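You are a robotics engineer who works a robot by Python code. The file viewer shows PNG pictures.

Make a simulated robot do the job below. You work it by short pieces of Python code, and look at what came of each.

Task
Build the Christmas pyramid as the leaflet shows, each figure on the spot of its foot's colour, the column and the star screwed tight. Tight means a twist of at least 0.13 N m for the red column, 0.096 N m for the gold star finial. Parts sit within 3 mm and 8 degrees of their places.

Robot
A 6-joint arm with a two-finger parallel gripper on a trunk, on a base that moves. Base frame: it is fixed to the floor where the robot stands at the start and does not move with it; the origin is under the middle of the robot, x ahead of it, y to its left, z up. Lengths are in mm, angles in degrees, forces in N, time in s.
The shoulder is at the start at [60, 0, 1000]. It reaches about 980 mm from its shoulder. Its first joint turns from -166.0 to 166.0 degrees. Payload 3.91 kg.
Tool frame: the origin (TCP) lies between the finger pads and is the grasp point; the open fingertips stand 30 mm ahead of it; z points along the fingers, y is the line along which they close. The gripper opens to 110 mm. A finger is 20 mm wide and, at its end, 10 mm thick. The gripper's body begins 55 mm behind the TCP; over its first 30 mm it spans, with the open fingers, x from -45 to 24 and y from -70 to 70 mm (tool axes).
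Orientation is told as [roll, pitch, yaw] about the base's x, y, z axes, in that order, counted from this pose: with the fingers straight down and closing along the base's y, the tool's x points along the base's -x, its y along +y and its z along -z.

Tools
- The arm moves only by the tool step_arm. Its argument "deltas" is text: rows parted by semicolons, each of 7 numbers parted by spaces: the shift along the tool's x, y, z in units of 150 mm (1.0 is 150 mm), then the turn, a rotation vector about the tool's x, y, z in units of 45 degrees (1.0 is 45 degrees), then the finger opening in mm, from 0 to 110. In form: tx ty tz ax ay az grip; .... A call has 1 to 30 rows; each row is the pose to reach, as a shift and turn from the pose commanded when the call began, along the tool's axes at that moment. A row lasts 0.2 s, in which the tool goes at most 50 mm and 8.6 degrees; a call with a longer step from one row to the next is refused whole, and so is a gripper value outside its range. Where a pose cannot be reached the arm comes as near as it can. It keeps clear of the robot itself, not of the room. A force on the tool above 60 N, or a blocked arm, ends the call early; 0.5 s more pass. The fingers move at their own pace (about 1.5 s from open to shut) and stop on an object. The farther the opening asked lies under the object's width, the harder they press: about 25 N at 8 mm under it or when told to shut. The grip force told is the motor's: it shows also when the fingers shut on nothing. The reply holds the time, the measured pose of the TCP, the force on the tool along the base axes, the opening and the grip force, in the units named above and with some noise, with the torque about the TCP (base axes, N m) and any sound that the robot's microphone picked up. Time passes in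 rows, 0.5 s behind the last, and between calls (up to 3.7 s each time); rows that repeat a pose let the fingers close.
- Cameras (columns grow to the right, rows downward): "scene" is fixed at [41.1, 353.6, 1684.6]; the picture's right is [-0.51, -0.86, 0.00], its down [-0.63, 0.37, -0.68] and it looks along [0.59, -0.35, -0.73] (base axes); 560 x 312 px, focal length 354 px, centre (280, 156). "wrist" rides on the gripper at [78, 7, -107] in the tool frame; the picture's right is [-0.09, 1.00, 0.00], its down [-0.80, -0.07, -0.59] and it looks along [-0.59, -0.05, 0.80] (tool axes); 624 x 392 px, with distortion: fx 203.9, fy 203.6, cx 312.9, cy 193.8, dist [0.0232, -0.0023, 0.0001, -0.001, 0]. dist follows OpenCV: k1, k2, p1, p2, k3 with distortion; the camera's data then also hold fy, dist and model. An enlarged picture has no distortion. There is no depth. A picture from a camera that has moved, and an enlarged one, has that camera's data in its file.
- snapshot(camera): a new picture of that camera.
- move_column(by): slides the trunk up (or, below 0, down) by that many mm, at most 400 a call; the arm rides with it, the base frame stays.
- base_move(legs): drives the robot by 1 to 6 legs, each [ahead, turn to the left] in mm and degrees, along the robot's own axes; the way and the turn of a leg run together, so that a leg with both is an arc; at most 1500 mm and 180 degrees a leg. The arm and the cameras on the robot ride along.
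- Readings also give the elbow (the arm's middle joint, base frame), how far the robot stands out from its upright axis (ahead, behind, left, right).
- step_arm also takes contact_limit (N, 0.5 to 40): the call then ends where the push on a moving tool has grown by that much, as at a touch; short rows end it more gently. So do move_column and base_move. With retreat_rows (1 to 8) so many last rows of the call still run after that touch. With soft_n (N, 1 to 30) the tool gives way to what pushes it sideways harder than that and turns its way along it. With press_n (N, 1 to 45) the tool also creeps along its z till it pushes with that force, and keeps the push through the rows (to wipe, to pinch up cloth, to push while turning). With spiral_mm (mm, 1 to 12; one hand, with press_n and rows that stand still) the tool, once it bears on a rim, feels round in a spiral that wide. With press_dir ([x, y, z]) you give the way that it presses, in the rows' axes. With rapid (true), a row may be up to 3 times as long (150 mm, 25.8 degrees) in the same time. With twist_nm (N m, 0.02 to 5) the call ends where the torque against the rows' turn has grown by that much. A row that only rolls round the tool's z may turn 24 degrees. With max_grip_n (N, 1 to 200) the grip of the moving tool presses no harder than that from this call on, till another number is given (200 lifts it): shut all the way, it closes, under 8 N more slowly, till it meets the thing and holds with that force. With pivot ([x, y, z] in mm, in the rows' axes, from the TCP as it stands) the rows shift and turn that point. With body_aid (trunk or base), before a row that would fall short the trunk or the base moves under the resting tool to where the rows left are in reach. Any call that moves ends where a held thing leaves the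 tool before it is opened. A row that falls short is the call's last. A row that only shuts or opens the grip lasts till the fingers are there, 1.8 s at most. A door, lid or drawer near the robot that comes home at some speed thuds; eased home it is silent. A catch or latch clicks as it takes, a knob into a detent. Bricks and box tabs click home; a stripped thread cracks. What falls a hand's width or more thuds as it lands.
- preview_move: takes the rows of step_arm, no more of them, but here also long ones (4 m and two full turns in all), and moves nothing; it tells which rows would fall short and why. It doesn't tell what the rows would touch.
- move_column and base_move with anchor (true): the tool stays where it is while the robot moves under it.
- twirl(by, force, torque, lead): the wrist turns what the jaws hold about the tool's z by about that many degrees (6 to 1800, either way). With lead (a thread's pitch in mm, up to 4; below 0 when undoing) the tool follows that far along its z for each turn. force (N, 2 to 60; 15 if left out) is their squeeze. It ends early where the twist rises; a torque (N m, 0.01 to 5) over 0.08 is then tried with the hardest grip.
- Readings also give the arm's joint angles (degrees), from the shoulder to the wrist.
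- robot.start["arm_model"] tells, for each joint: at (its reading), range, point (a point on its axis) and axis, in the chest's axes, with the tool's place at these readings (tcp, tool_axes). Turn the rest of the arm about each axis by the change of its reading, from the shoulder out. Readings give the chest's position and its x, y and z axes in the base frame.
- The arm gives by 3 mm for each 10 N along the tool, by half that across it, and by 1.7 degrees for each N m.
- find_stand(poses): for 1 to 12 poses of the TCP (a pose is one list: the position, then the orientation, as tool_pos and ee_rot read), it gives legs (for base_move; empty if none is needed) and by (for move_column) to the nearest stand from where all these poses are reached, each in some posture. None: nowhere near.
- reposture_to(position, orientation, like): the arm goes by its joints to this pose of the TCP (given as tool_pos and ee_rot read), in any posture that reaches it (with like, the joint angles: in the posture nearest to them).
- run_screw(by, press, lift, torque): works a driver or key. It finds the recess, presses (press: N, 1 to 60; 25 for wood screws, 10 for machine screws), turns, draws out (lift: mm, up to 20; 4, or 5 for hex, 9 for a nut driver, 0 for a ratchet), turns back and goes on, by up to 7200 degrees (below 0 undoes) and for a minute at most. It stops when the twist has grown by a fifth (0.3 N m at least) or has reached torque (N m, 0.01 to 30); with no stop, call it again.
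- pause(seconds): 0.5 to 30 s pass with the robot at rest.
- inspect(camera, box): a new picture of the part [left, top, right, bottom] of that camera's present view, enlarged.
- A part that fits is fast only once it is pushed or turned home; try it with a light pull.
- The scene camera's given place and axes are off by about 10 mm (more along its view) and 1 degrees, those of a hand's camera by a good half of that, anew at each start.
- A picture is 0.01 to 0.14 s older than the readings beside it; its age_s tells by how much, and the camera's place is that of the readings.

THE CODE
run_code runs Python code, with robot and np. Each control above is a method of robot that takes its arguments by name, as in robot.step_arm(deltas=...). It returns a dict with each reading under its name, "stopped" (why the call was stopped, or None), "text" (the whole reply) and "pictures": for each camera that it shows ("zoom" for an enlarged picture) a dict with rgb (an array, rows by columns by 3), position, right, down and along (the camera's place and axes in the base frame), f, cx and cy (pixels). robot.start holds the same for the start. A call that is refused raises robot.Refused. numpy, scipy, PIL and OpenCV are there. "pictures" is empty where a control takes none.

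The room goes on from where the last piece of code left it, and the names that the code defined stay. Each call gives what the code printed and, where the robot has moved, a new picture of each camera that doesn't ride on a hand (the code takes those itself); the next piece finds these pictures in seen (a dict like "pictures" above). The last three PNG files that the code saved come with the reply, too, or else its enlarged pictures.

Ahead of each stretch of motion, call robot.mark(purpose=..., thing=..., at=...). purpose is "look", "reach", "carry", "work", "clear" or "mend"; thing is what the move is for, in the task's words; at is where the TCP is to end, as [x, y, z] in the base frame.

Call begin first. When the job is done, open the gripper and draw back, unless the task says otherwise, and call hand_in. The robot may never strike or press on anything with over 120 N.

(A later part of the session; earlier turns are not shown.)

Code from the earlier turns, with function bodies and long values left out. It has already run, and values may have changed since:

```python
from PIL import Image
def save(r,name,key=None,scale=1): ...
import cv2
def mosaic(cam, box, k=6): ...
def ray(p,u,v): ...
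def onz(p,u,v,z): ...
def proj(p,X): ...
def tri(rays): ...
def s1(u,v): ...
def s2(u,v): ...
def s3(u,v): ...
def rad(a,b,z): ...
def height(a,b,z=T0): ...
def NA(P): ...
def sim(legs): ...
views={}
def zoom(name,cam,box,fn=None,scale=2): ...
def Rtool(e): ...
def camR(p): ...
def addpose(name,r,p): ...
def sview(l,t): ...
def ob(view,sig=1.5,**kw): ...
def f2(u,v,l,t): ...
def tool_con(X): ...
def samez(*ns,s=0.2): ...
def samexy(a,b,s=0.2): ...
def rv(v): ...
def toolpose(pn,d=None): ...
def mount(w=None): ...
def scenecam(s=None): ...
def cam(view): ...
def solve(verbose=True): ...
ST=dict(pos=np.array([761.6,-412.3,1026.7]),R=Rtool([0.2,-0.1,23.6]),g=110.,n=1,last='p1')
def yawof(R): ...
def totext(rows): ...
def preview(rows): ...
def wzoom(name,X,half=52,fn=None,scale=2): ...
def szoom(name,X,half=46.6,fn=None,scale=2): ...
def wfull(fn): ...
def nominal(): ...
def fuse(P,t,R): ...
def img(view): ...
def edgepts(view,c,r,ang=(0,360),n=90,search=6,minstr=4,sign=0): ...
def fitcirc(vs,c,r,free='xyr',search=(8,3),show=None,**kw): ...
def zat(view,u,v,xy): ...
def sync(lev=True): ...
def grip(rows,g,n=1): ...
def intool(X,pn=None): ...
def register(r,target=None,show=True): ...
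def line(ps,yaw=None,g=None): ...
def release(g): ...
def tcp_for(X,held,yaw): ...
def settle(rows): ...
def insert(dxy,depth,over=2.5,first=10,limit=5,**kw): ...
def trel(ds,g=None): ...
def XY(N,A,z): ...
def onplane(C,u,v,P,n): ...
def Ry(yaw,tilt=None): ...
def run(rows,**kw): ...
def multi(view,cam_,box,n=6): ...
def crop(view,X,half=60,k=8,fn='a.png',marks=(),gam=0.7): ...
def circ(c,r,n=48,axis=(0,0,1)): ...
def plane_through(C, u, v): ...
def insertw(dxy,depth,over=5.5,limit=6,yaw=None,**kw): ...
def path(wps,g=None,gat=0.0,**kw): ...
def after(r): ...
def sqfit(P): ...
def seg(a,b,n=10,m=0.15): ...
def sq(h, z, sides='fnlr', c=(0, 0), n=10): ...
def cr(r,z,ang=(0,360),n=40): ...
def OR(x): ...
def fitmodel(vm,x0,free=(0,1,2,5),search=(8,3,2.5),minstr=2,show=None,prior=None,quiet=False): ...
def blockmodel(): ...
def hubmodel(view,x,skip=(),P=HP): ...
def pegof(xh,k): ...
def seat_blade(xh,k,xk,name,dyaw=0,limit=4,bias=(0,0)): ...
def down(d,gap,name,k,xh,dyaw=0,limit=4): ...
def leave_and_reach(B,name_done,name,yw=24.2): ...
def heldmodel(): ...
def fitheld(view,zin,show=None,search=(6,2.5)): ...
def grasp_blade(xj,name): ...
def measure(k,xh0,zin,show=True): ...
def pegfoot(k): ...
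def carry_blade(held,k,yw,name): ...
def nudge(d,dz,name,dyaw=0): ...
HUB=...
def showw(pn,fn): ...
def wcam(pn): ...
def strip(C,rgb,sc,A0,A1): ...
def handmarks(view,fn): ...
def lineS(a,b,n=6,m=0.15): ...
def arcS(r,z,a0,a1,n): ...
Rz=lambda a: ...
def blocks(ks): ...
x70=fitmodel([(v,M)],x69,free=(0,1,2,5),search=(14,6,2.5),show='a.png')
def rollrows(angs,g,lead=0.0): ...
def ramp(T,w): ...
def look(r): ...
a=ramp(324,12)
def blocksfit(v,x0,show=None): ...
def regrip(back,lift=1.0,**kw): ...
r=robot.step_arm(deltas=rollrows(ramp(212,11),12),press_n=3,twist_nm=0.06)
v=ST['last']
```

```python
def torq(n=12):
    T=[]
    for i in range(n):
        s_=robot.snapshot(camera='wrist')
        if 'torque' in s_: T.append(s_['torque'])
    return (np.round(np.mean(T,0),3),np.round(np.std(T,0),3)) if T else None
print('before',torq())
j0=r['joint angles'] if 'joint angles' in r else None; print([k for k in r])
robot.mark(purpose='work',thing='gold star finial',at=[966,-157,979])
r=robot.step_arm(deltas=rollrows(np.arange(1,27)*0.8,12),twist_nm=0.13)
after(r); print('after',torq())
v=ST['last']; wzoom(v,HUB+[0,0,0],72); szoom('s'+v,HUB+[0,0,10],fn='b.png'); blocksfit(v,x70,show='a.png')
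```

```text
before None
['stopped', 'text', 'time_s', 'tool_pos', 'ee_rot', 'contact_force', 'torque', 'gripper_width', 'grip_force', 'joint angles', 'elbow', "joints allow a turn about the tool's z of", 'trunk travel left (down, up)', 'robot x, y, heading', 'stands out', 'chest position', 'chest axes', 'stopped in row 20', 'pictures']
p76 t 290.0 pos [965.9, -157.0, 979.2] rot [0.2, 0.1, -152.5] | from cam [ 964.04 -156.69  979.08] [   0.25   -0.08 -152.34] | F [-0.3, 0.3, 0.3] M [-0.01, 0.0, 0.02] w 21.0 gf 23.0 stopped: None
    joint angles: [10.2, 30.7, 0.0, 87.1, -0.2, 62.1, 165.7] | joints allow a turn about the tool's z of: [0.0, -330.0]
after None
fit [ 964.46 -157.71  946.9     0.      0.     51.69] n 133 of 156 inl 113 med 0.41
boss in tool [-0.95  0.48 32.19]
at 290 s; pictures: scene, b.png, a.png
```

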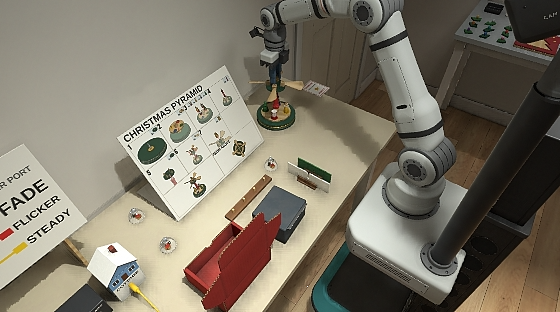

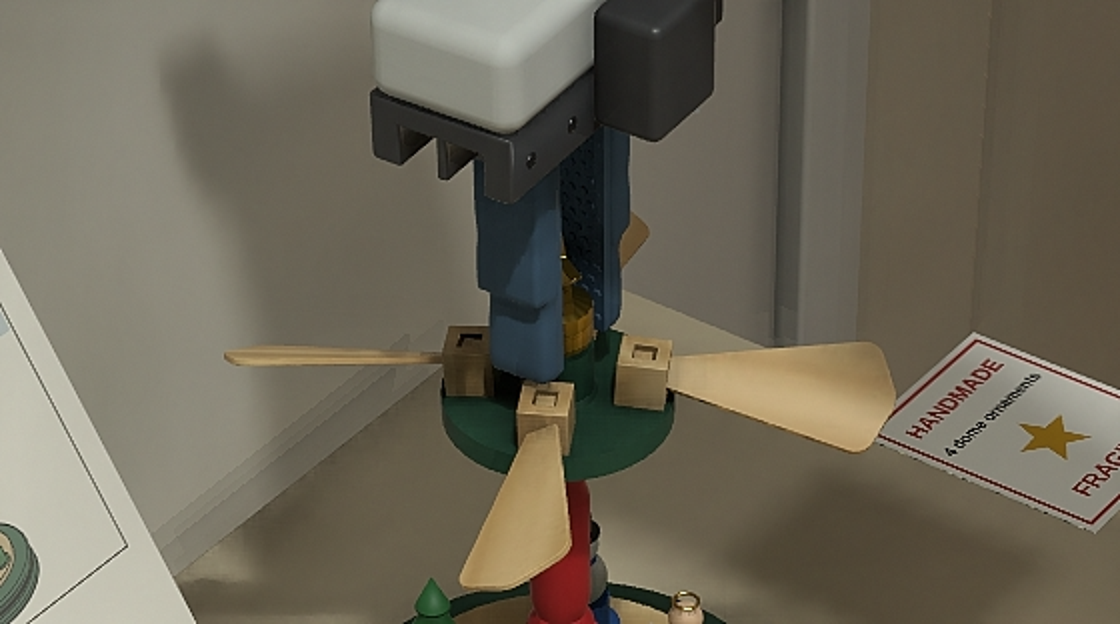

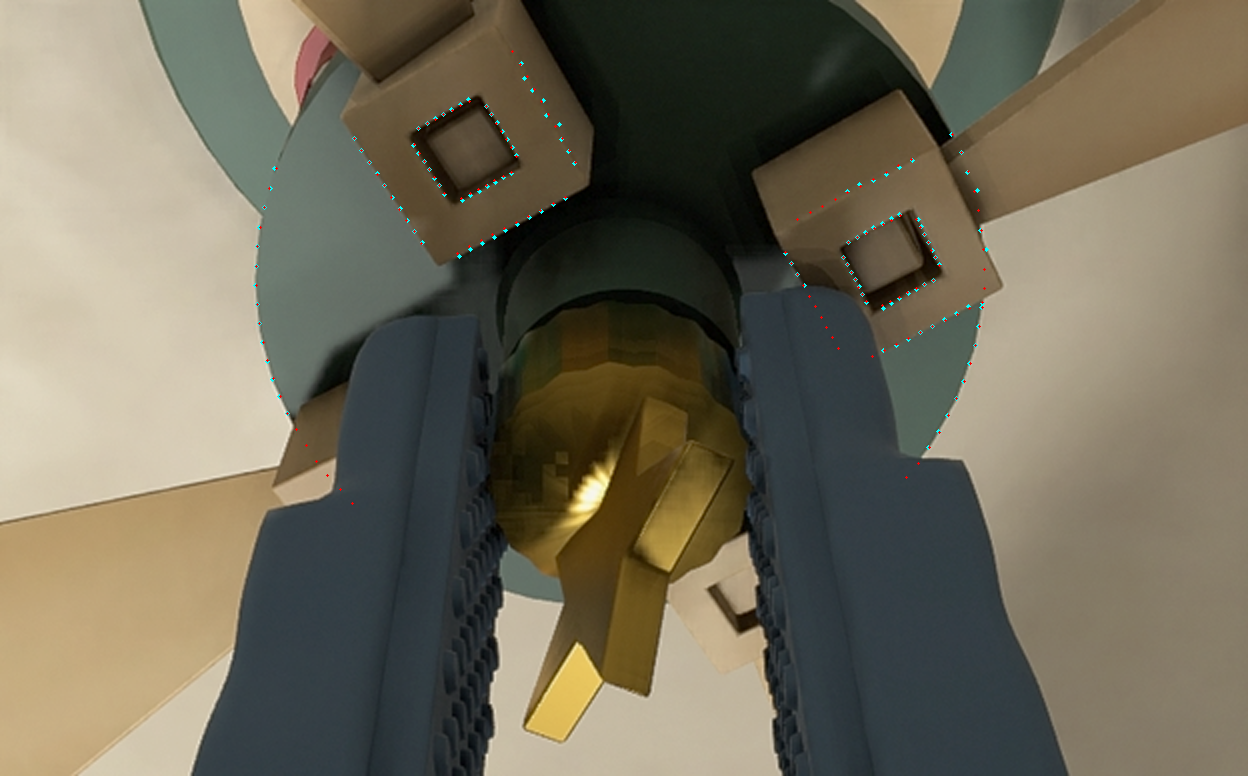

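```python
v='p76'; tp,tR=toolpose(v)
wzoom('p76g',tp+tR@np.array([8,0,31.]),52)
xb76=blocksfit(v,np.r_[964.5,-157.7,946.9,0,0,51.7])
az=yawof(tR)[2]+180
mk_=[([xb76[:3]+[11*np.cos(a),11*np.sin(a),0] for a in np.radians(np.arange(az-80,az+80,8))],(255,0,0)),
     ([xb76[:3]+[11*np.cos(a),11*np.sin(a),2.2] for a in np.radians(np.arange(az-80,az+80,8))],(0,255,255))]
crop('p76g',tp+tR@np.array([8,0,31.]),half=130,k=5,fn='a.png',marks=mk_,gam=0.55)
A_=views['sp73']['rgb'].astype(float); B_=views['sp76']['rgb'].astype(float)
Image.fromarray(cv2.resize(np.clip(128+2*(B_-A_),0,255).astype(np.uint8),None,fx=2,fy=2,interpolation=cv2.INTER_CUBIC)).save('b.png')
szoom('sp76low',HUB+[0,0,-90],fn='c.png')
```

```text
fit [ 964.46 -157.71  946.89    0.      0.     51.7 ] n 132 of 156 inl 113 med 0.41
boss in tool [-0.95  0.48 32.19]
at 290 s; pictures: a.png, b.png, c.png
```

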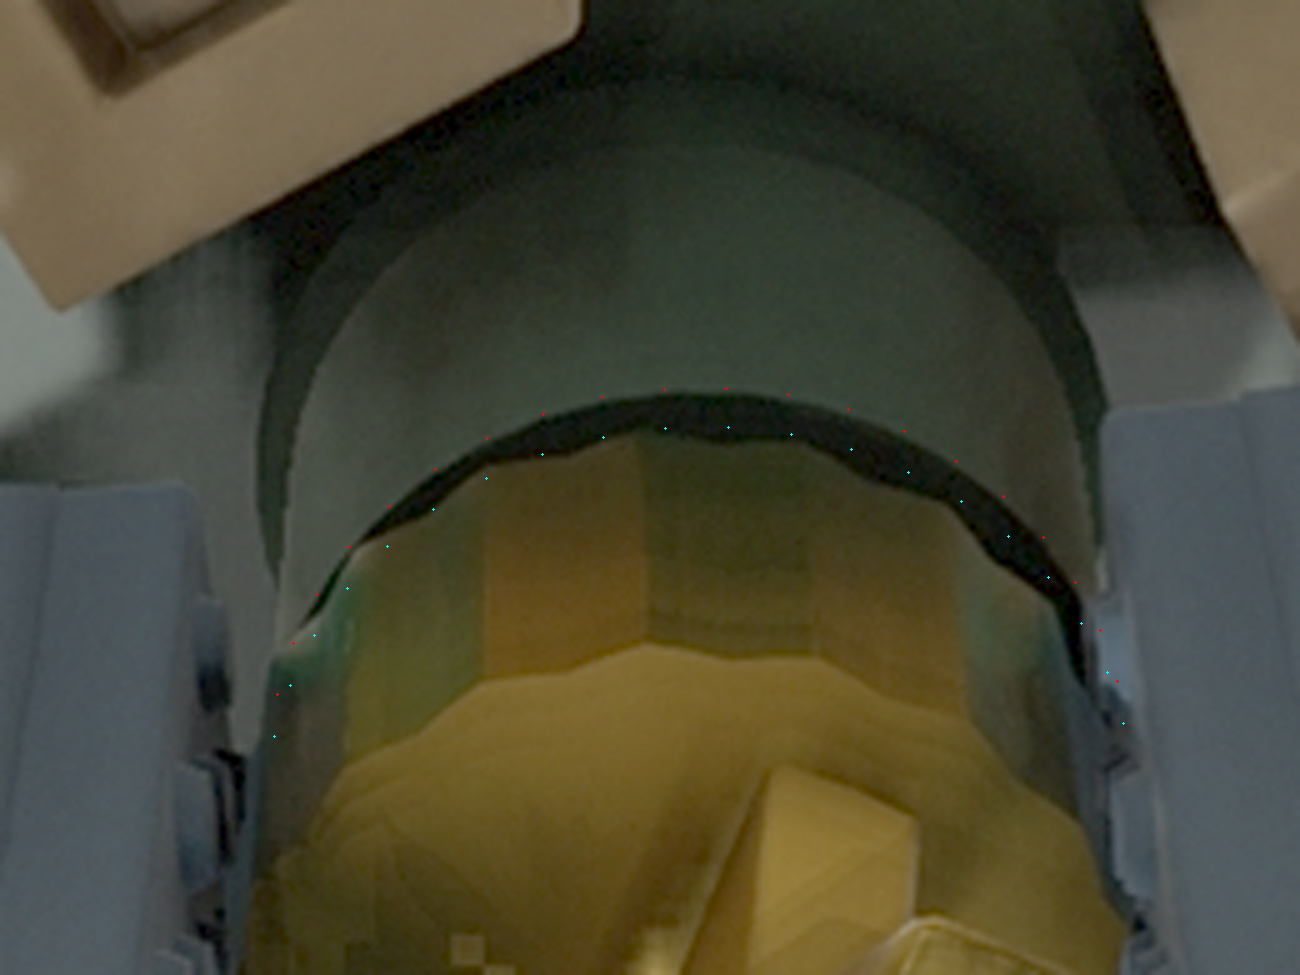

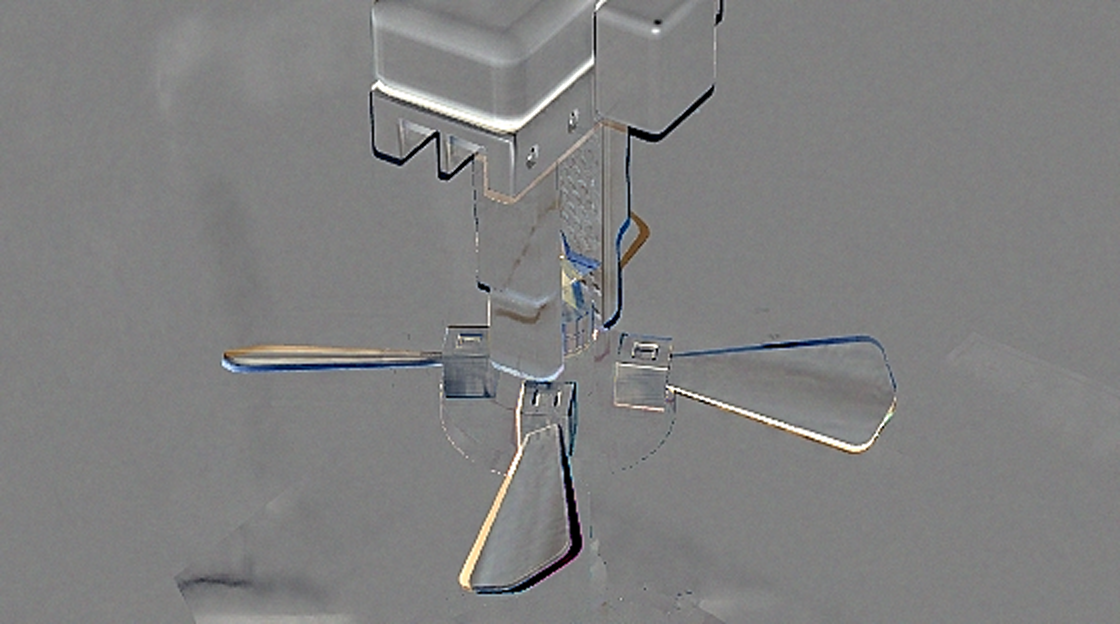

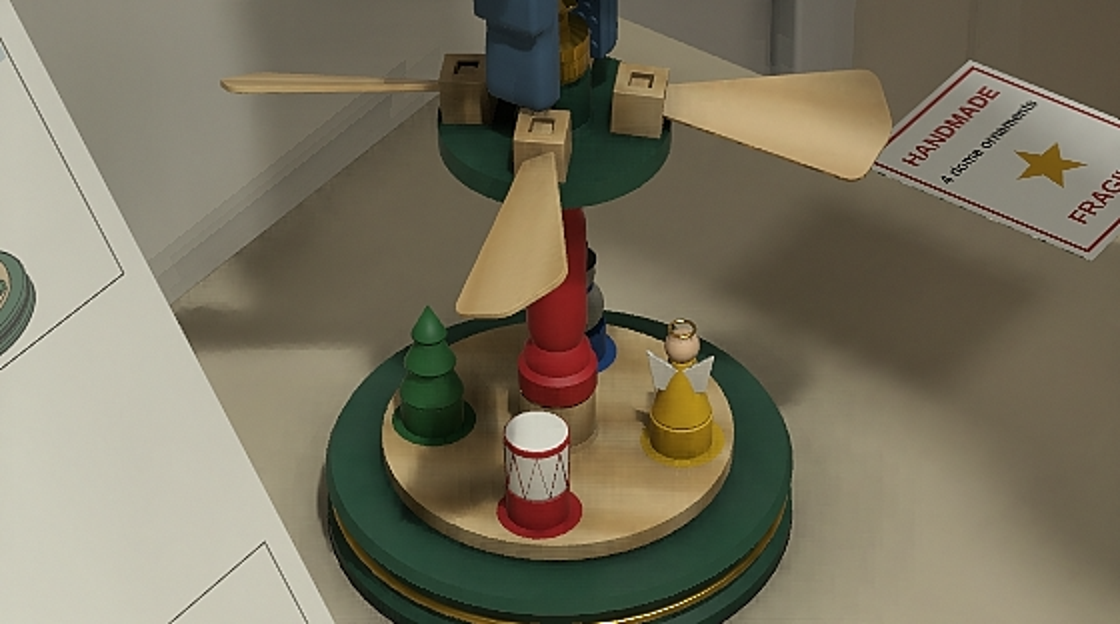

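```python
robot.mark(purpose='work',thing='gold star finial',at=[966,-157,981])
r=regrip(328,lift=2.3); after(r); v=ST['last']; wzoom(v,HUB+[0,0,0],72); xq=blocksfit(v,xb76,show='d.png')
assert not r['stopped'] and 19.5<r['gripper_width']<22.5
r=robot.step_arm(deltas=rollrows([4]+list(4+8*np.arange(1,30)),12,lead=1.0),twist_nm=0.075)
after(r); v=ST['last']; wzoom(v,HUB+[0,0,0],72); szoom('s'+v,HUB+[0,0,10],fn='b.png'); xq=blocksfit(v,xq,show='a.png')
```

```text
p77 t 295.0 pos [966.1, -157.3, 983.5] rot [0.2, 0.1, 175.6] | from cam [ 965.35 -157.52  981.98] [  0.27  -0.09 175.66] | F [-0.2, 1.6, 0.1] M [0.0, -0.03, -0.02] w 20.9 gf 22.3 stopped: None
    mean force: [-0.1, 0.21, 0.13] | joint angles: [10.3, 30.7, 0.0, 86.7, -0.2, 62.6, -162.3] | joints allow a turn about the tool's z of: [330.0, -10.0]
fit [ 964.58 -157.75  947.93    0.      0.     51.58] n 141 of 156 inl 130 med 0.28
boss in tool [-1.21  0.34 34.75]
p78 t 300.8 pos [965.9, -156.7, 982.0] rot [0.0, -0.1, -21.2] | from cam [ 966.53 -155.59  981.44] [  0.04  -0.11 -21.16] | F [-0.6, -0.2, 1.1] M [0.01, -0.02, -0.13] w 20.9 gf 22.1 stopped: stopped in row 27: the torque grew by the amount asked; the commanded pose is now the measured one
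    joint angles: [10.3, 30.6, 0.0, 86.9, -0.1, 62.3, 34.4] | joints allow a turn about the tool's z of: [130.0, -200.0] | stopped in row 27: the torque grew by the amount asked; the commanded pose is now the measured one
fit [ 967.92 -157.22  947.44    0.      0.     52.02] n 79 of 98 inl 70 med 0.22
boss in tool [-1.92 -0.37 34.28]
at 301 s; pictures: scene, d.png, b.png, a.png
```

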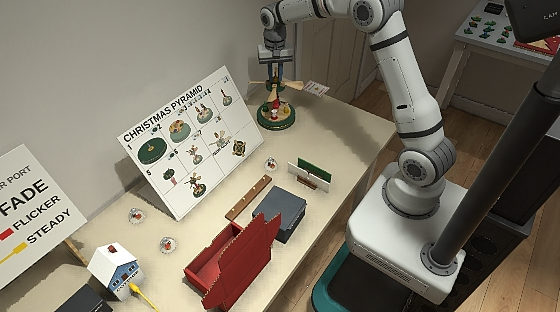

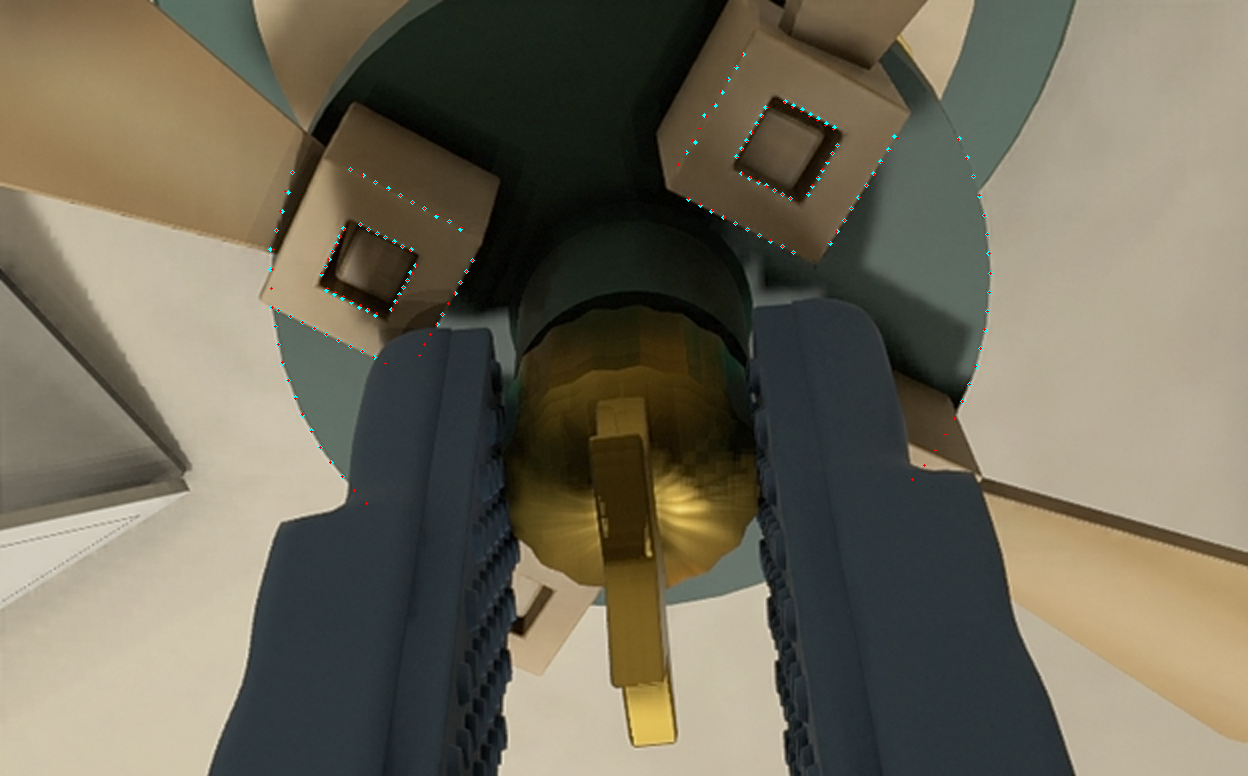

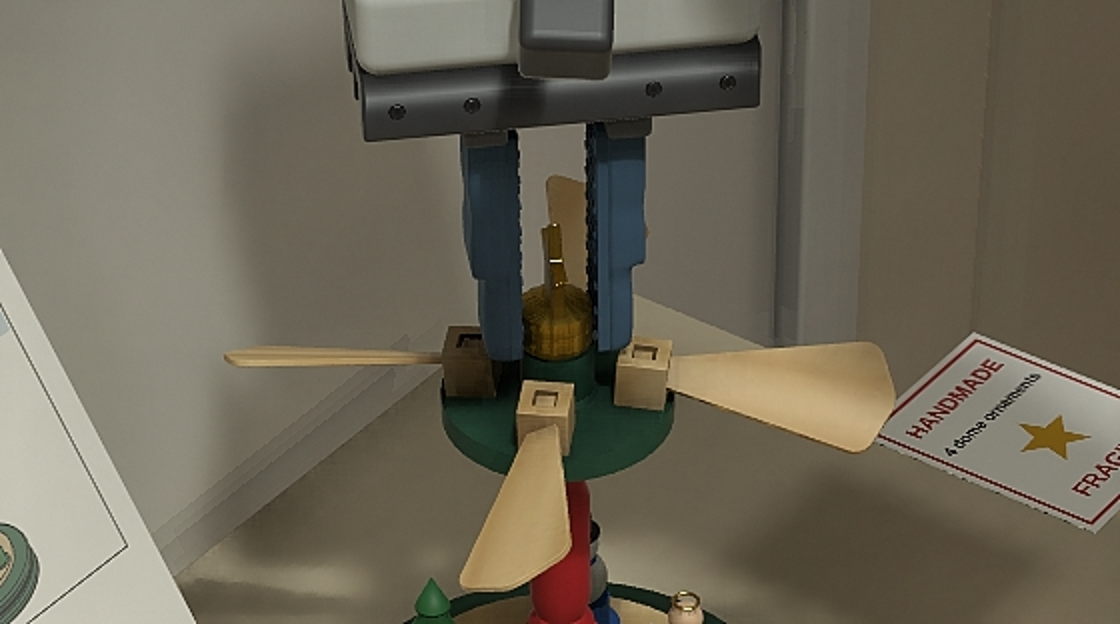

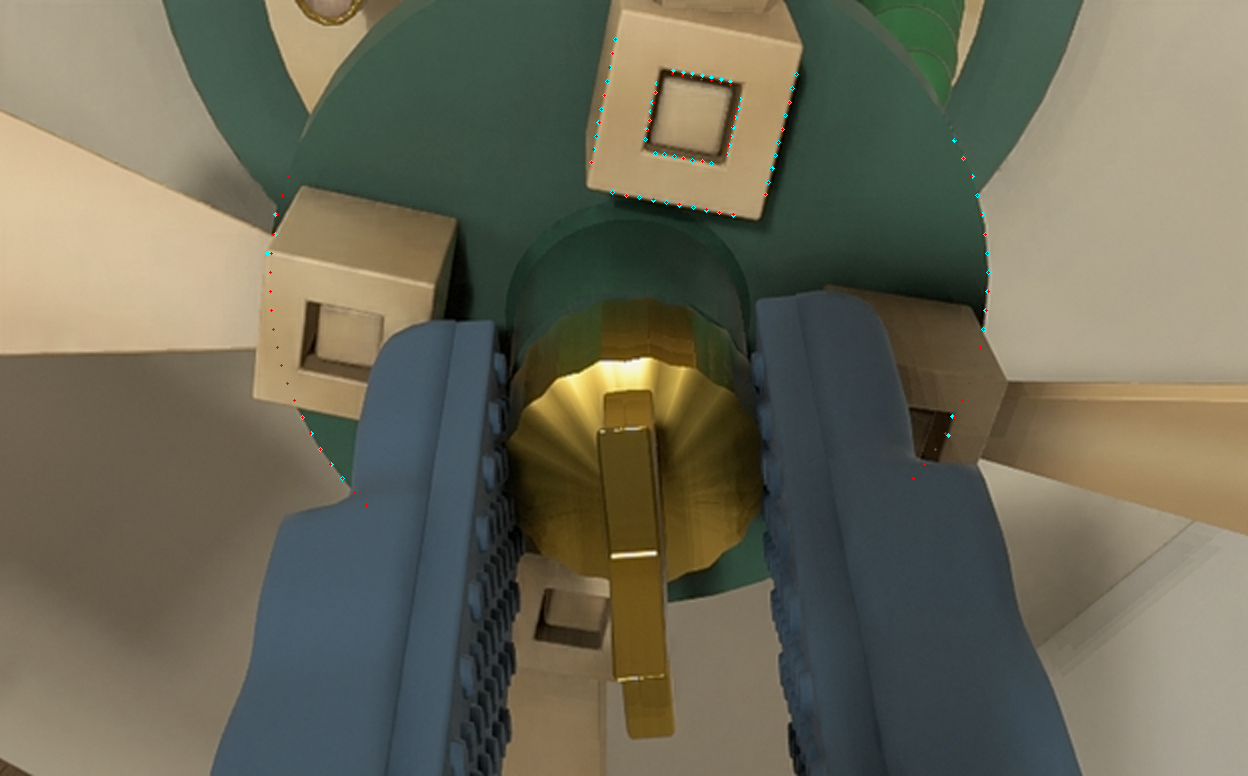

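```python
def starang(v):
    tp,tR=toolpose(v); wzoom(v+'t',tp+tR@np.array([-1.5,0,10.]),52)
    Ms=lineS([-14.2,2,28.7],[-3.6,2,29.0],8)+lineS([-14.2,-2,28.7],[-3.6,-2,29.0],8)+lineS([-3.5,2,29.2],[0,2,39.2],8)+lineS([-3.5,-2,29.2],[0,-2,39.2],8)+lineS([9,2,28.8],[14.2,2,28.7],5)+lineS([9,-2,28.8],[14.2,-2,28.7],5)+lineS([0,-2,39.2],[0,2,39.2],5)+lineS([14.3,-2,28.6],[14.3,2,28.6],5)+lineS([-14.3,-2,28.6],[-14.3,2,28.6],5)
    yw=yawof(tR)[2]; c=tp+tR@np.array([-1.6,0,32.5])
    x=fitmodel([(v+'t',Ms)],np.r_[c,0,0,yw+2],free=(0,1,2,5),search=(12,5,2.5),show='c.png'); print('star yaw',round(x[5],2),'hand',round(yw,2),'rel',round(x[5]-yw,2),'in tool',intool(x,v)); return x
starang('p78')
robot.mark(purpose='work',thing='gold star finial',at=[966,-157,981.5])
r=robot.step_arm(deltas=rollrows([0.75,1.5,2.25,3,3,3],12))
after(r); starang(ST['last'])
```

```text
fit [ 967.99 -156.88  948.25    0.      0.    -21.94] n 49 of 57 inl 31 med 0.59
star yaw -21.94 hand -21.18 rel -0.76 in tool [-1.86 -0.02 33.48]
p79 t 302.0 pos [965.7, -156.6, 982.0] rot [0.1, -0.2, -23.9] | from cam [ 964.78 -156.57  981.38] [  0.03  -0.28 -23.74] | F [1.5, -1.8, 0.6] M [-0.01, -0.07, 0.08] w 20.9 gf 22.1 stopped: None
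    mean force: [2.34, -1.93, 0.9] | joint angles: [10.2, 30.5, 0.0, 87.1, -0.2, 62.2, 37.1] | joints allow a turn about the tool's z of: [130.0, -210.0]
fit [ 966.83 -157.47  948.28    0.      0.    -23.81] n 40 of 57 inl 32 med 0.28
star yaw -23.81 hand -23.82 rel 0.01 in tool [-1.72 -0.18 33.39]
at 302 s; pictures: scene, c.png
```

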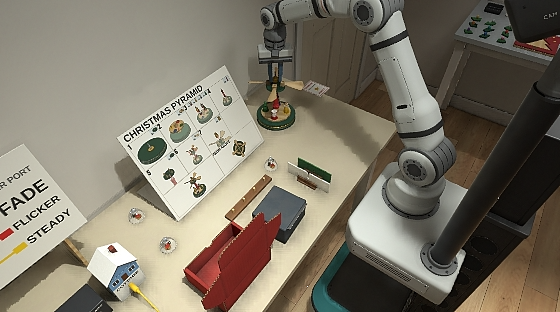

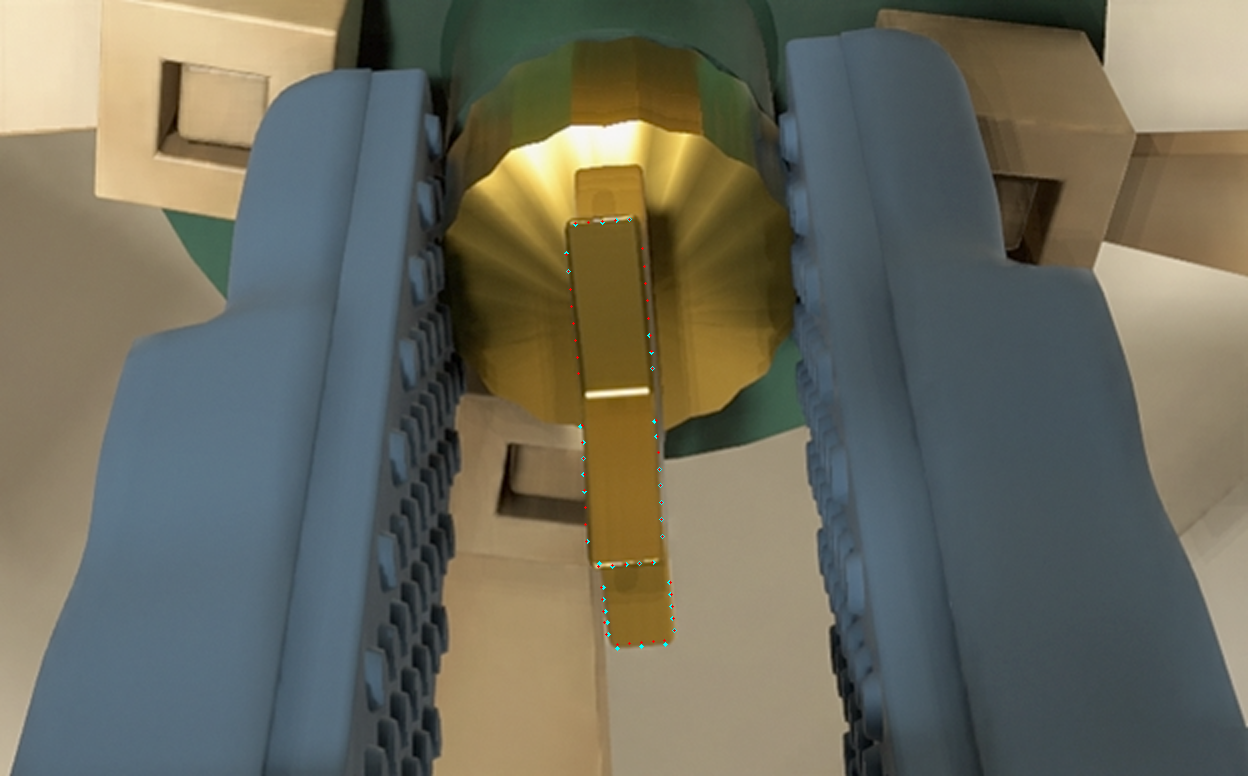

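```python
tR=toolpose(ST['last'])[1]; sh_=tR.T@np.array([0.33,-0.27,0])/150
txt='; '.join('%.5f %.5f 0 0 0 %.5f 12'%(sh_[0],sh_[1],a/45) for a in np.arange(1,31)*1.0)
robot.mark(purpose='work',thing='gold star finial',at=[966,-157,981.5])
r=robot.step_arm(deltas=txt,twist_nm=0.06)
after(r); starang(ST['last']); wzoom(ST['last'],HUB,72); xq=blocksfit(ST['last'],xq,show='a.png')
rp=robot.pause(seconds=0.5); print(rp['text'])
```

```text
p80 t 305.1 pos [966.1, -156.7, 981.9] rot [0.0, 0.1, -29.9] | from cam [ 965.85 -156.38  980.64] [ -0.02   0.04 -29.75] | F [-0.7, -0.3, 0.7] M [0.01, 0.05, 0.01] w 20.9 gf 21.9 stopped: stopped in row 7: the torque grew by the amount asked; the commanded pose is now the measured one
    joint angles: [10.3, 30.8, 0.0, 86.8, 0.0, 62.6, 43.0] | joints allow a turn about the tool's z of: [130.0, -210.0] | stopped in row 7: the torque grew by the amount asked; the commanded pose is now the measured one
fit [ 967.16 -157.42  948.23    0.      0.    -28.86] n 45 of 57 inl 42 med 0.28
star yaw -28.86 hand -29.82 rel 0.96 in tool [-1.54 -0.13 33.02]
fit [ 967.09 -157.66  947.65    0.      0.     51.7 ] n 80 of 98 inl 69 med 0.21
boss in tool [-1.6  -0.37 33.6 ]
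time_s: 305.6
tool_pos: [966.1, -156.7, 981.9]
ee_rot: [0.0, 0.1, -29.9]
contact_force: [-0.3, -1.4, 0.9]
mean force: [-0.46, -0.3, 0.8]
torque: [0.01, -0.01, 0.03]
gripper_width: 20.9
grip_force: 22.2
joint angles: [10.3, 30.8, 0.0, 86.8, 0.0, 62.6, 43.0]
elbow: [632.2, -235.2, 1322.4]
trunk travel left (down, up): [-425.0, 185.0]
robot x, y, heading: [342.0, -315.6, 23.3]
stands out: [692.0, 260.0, 263.0, 263.0]
chest position: [344.5, -312.7, 999.8]
chest axes: [[0.9175, 0.3976, -0.0001], [-0.3976, 0.9175, 0.0], [0.0001, 0.0, 1.0]]
at 306 s; pictures: scene, c.png, a.png
```

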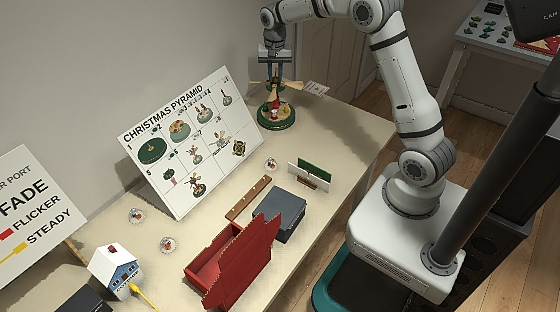

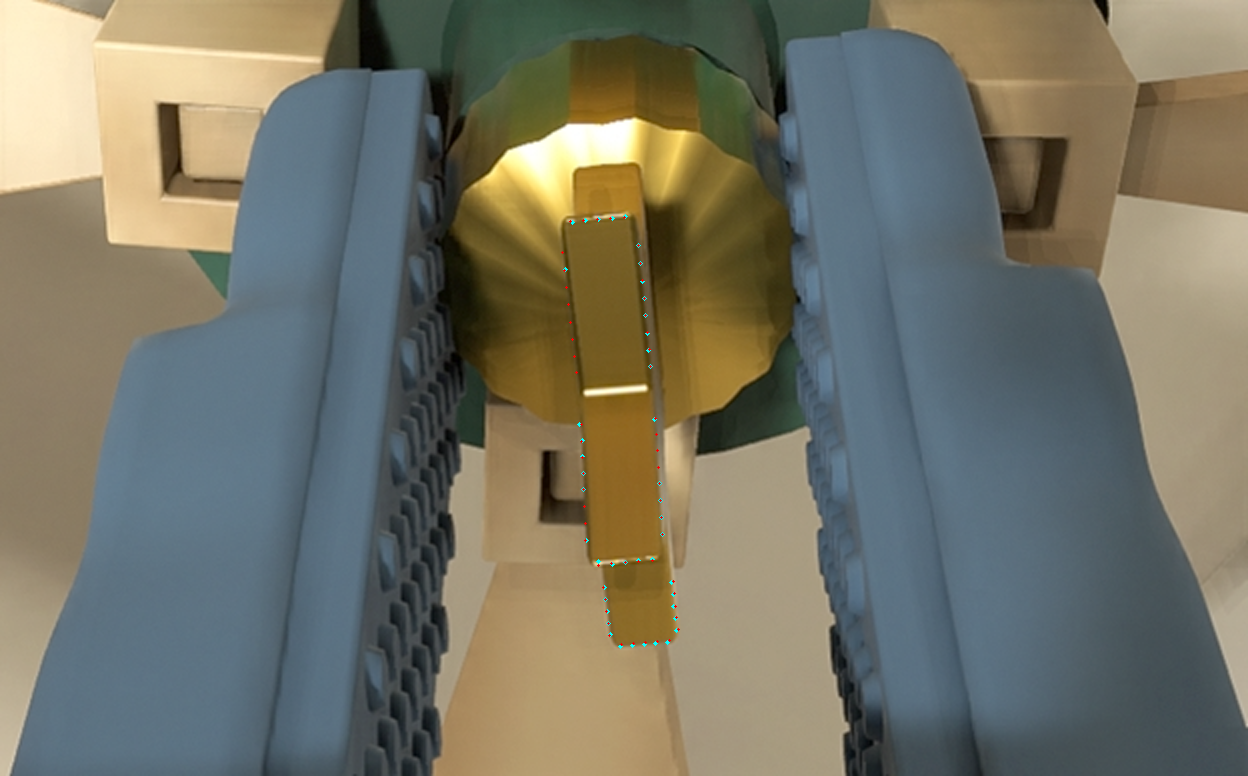

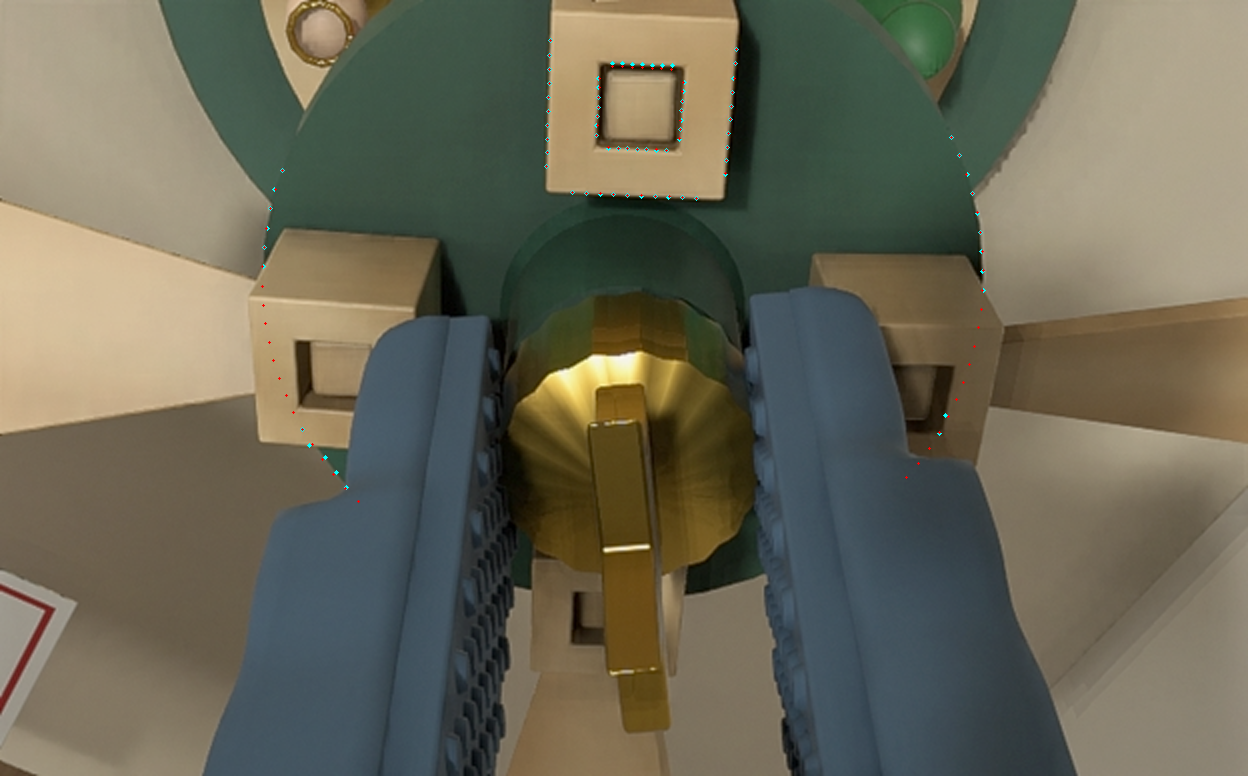

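```python
robot.mark(purpose='work',thing='gold star finial',at=[966,-157,981.5])
r=robot.step_arm(deltas=rollrows(np.arange(1,31)*0.8,12),twist_nm=0.12)
after(r); starang(ST['last']); wzoom(ST['last'],HUB,72); xq=blocksfit(ST['last'],xq,show='a.png')
```

```text
p81 t 306.5 pos [966.1, -156.7, 981.9] rot [-0.1, 0.1, -30.3] | from cam [ 965.82 -156.67  981.07] [  0.03   0.02 -30.16] | F [-0.7, 0.2, 1.1] M [0.0, -0.03, -0.08] w 20.9 gf 22.1 stopped: stopped in row 3: the torque grew by the amount asked; the commanded pose is now the measured one
    joint angles: [10.3, 30.8, 0.0, 86.8, 0.0, 62.6, 43.4] | joints allow a turn about the tool's z of: [130.0, -210.0] | stopped in row 3: the torque grew by the amount asked; the commanded pose is now the measured one
fit [ 967.12 -157.64  948.39    0.      0.    -29.41] n 46 of 57 inl 40 med 0.32
star yaw -29.41 hand -30.23 rel 0.82 in tool [-1.56 -0.12 33.07]
fit [ 967.05 -157.9   947.84    0.      0.     51.74] n 79 of 98 inl 67 med 0.18
boss in tool [-1.63 -0.38 33.62]
at 306 s; pictures: scene, c.png, a.png
```

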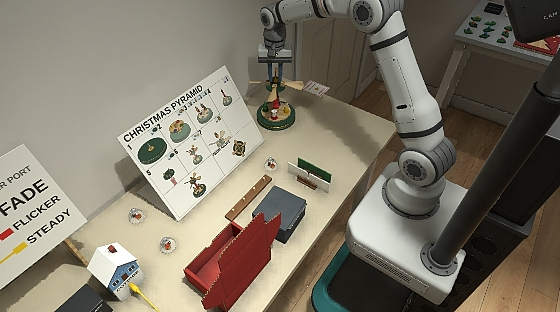

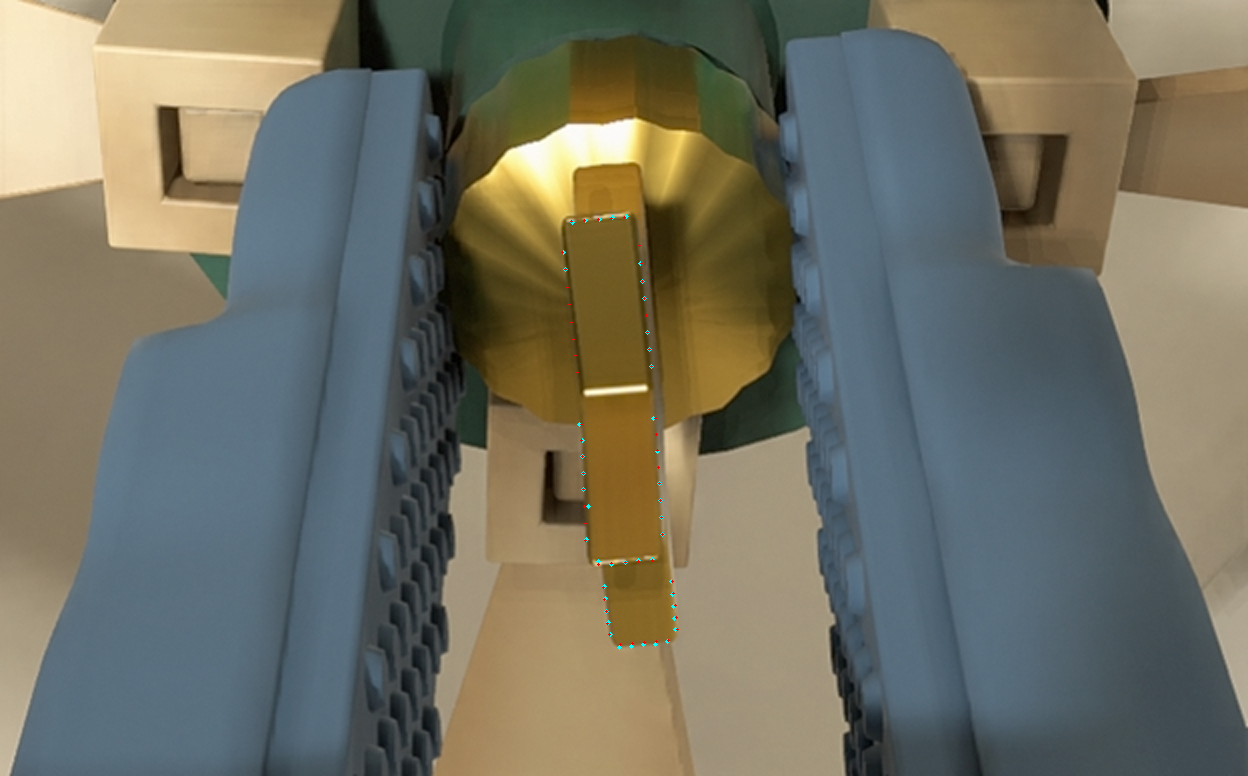

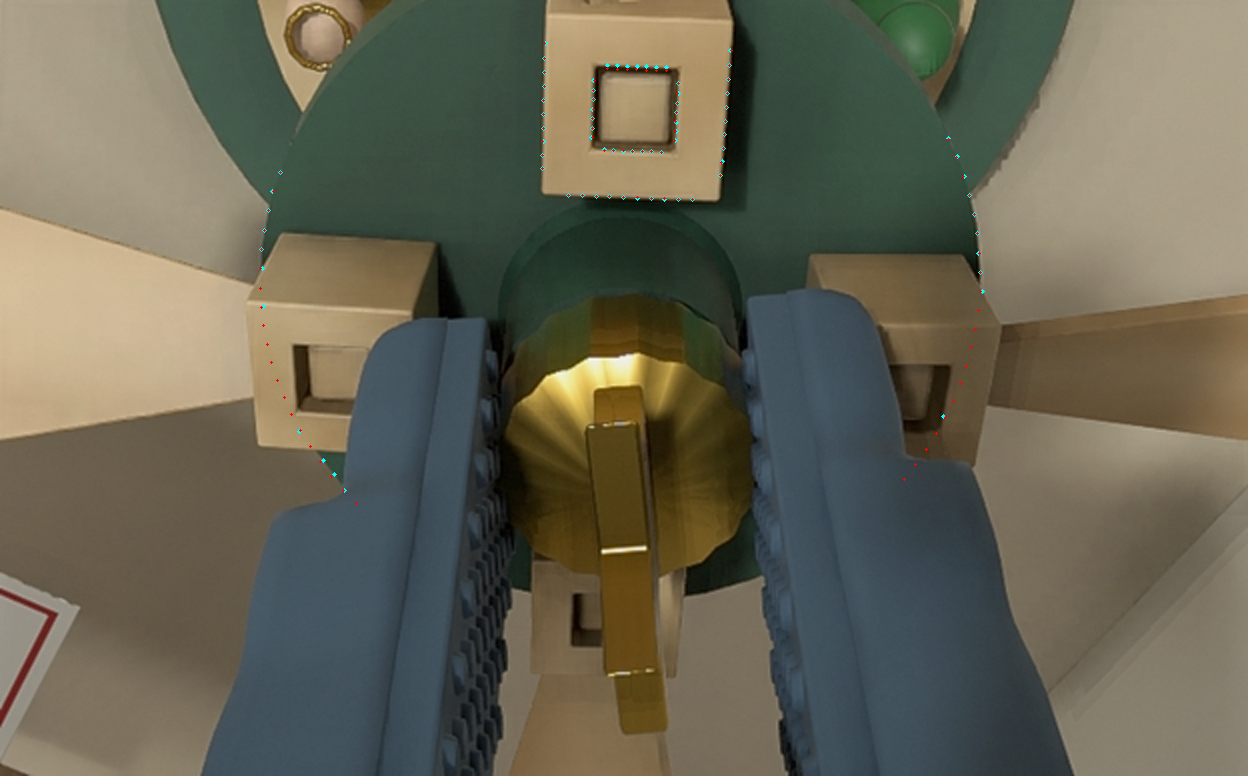

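```python
robot.mark(purpose='work',thing='gold star finial',at=[966,-157,981.5])
r=robot.step_arm(deltas=rollrows([0.5,1.0,1.5,1.5],12)); T=[r['torque'][2]]
for i in range(3): rp=robot.pause(seconds=0.5); T.append(rp['torque'][2])
print(T,np.mean(T)); after(rp); starang(ST['last'])
```

```text
[0.14, 0.15, 0.14, 0.14] 0.14250000000000002
p82 t 308.8 pos [966.1, -156.7, 981.9] rot [0.0, 0.1, -31.4] | from cam [ 965.85 -157.52  981.21] [ -0.06  -0.   -31.32] | F [-1.3, -1.1, 1.1] M [0.02, 0.0, 0.14] w 20.9 gf 22.4 stopped: None
    mean force: [-0.6, -0.27, 0.84] | joint angles: [10.3, 30.7, 0.0, 86.8, 0.0, 62.5, 44.6]
fit [ 967.16 -157.98  948.45    0.      0.    -30.4 ] n 49 of 57 inl 42 med 0.27
star yaw -30.4 hand -31.36 rel 0.96 in tool [-1.54 -0.11 33.07]
at 309 s; pictures: scene, c.png
```

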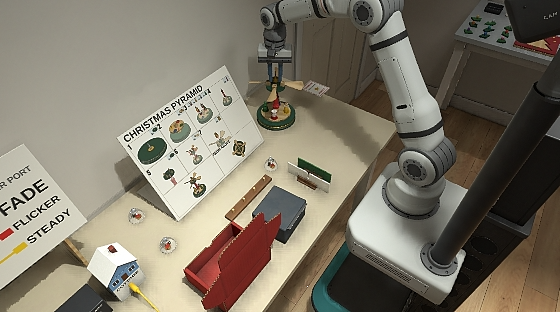

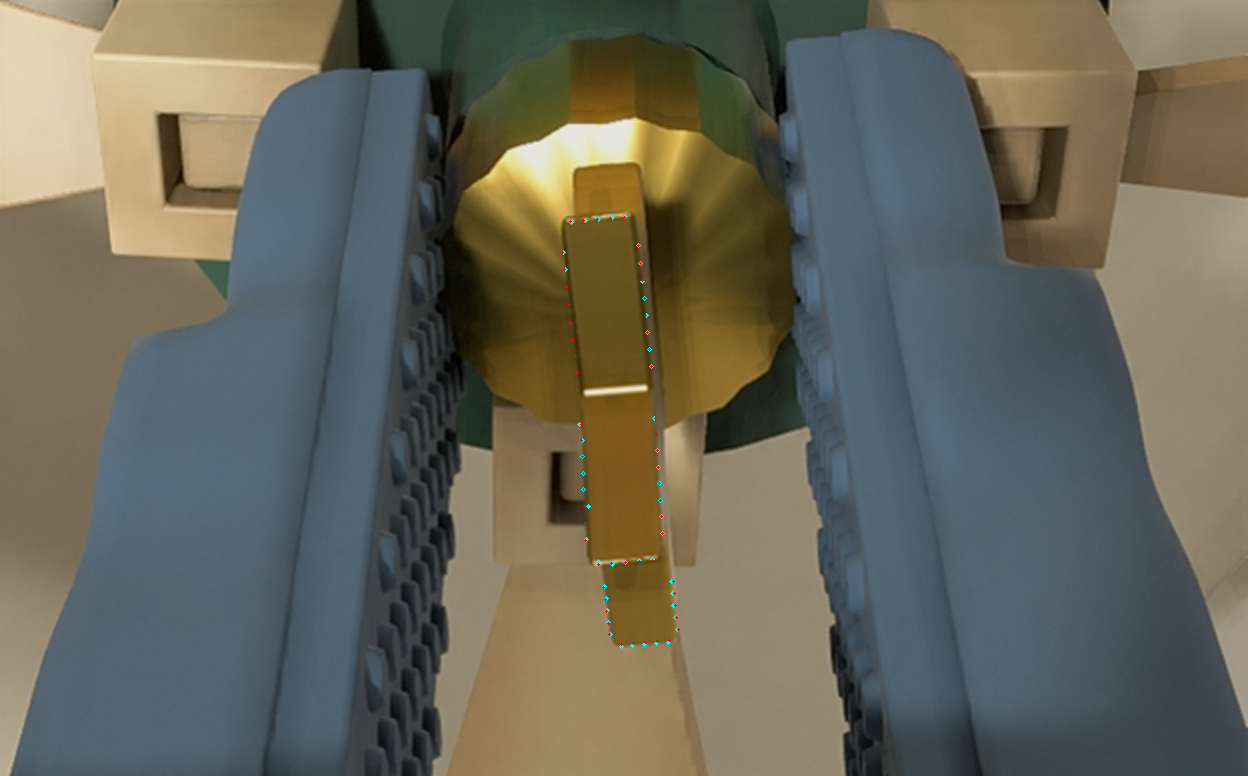

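```python
p0=ST['pos'].copy(); ST['R']=Ry(ST['yaw']); end=[850,-200,1075]
robot.mark(purpose='clear',thing='gold star finial',at=end)
rel=release(42); ST['g']=42
rows=rel+path([[p0[0],p0[1],1065],end],yaw=15,g=80,gat=0.45,rad=35,yspan=(0.3,1))
for p,R,g in rows: print(np.round(p),round(yawof(R)[2]),g)
r=run(rows); v=ST['last']
wzoom(v,HUB+[0,0,-60],85,fn='a.png'); szoom('s'+v,HUB+[0,0,-65],half=62,fn='b.png'); wfull('c.png')
```

```text
[ 966. -157.  982.] -31 42
[ 966. -157.  985.] -31 42
[ 966. -157.  996.] -31 42
[ 966. -157. 1014.] -31 42
[ 966. -157. 1036.] -31 42
[ 959. -160. 1056.] -25 42
[ 941. -166. 1066.] -18 80
[ 921. -174. 1069.] -11 80
[ 901. -181. 1071.] -3 80
[ 880. -189. 1072.] 4 80
[ 864. -195. 1074.] 10 80
[ 853. -199. 1075.] 14 80
[ 850. -200. 1075.] 15 80
p83 t 312.3 pos [849.0, -199.9, 1075.0] rot [-0.1, -0.1, 14.5] | from cam [ 848.87 -199.11 1074.66] [-0.   -0.19 14.69] | F [0.4, -0.3, 0.1] M [-0.02, -0.03, 0.0] w 79.7 gf 0.0 stopped: None
    joint angles: [12.1, 9.4, 0.0, 103.3, -0.1, 67.1, -3.2] | joints allow a turn about the tool's z of: [170.0, -160.0]
    target [ 850. -200. 1075.] [ 0.  0. 15.] err(read) [-1.08  0.38 -0.2 ] err(cam) [-1.13  0.89 -0.34]
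at 312 s; pictures: scene, a.png, b.png, c.png
```

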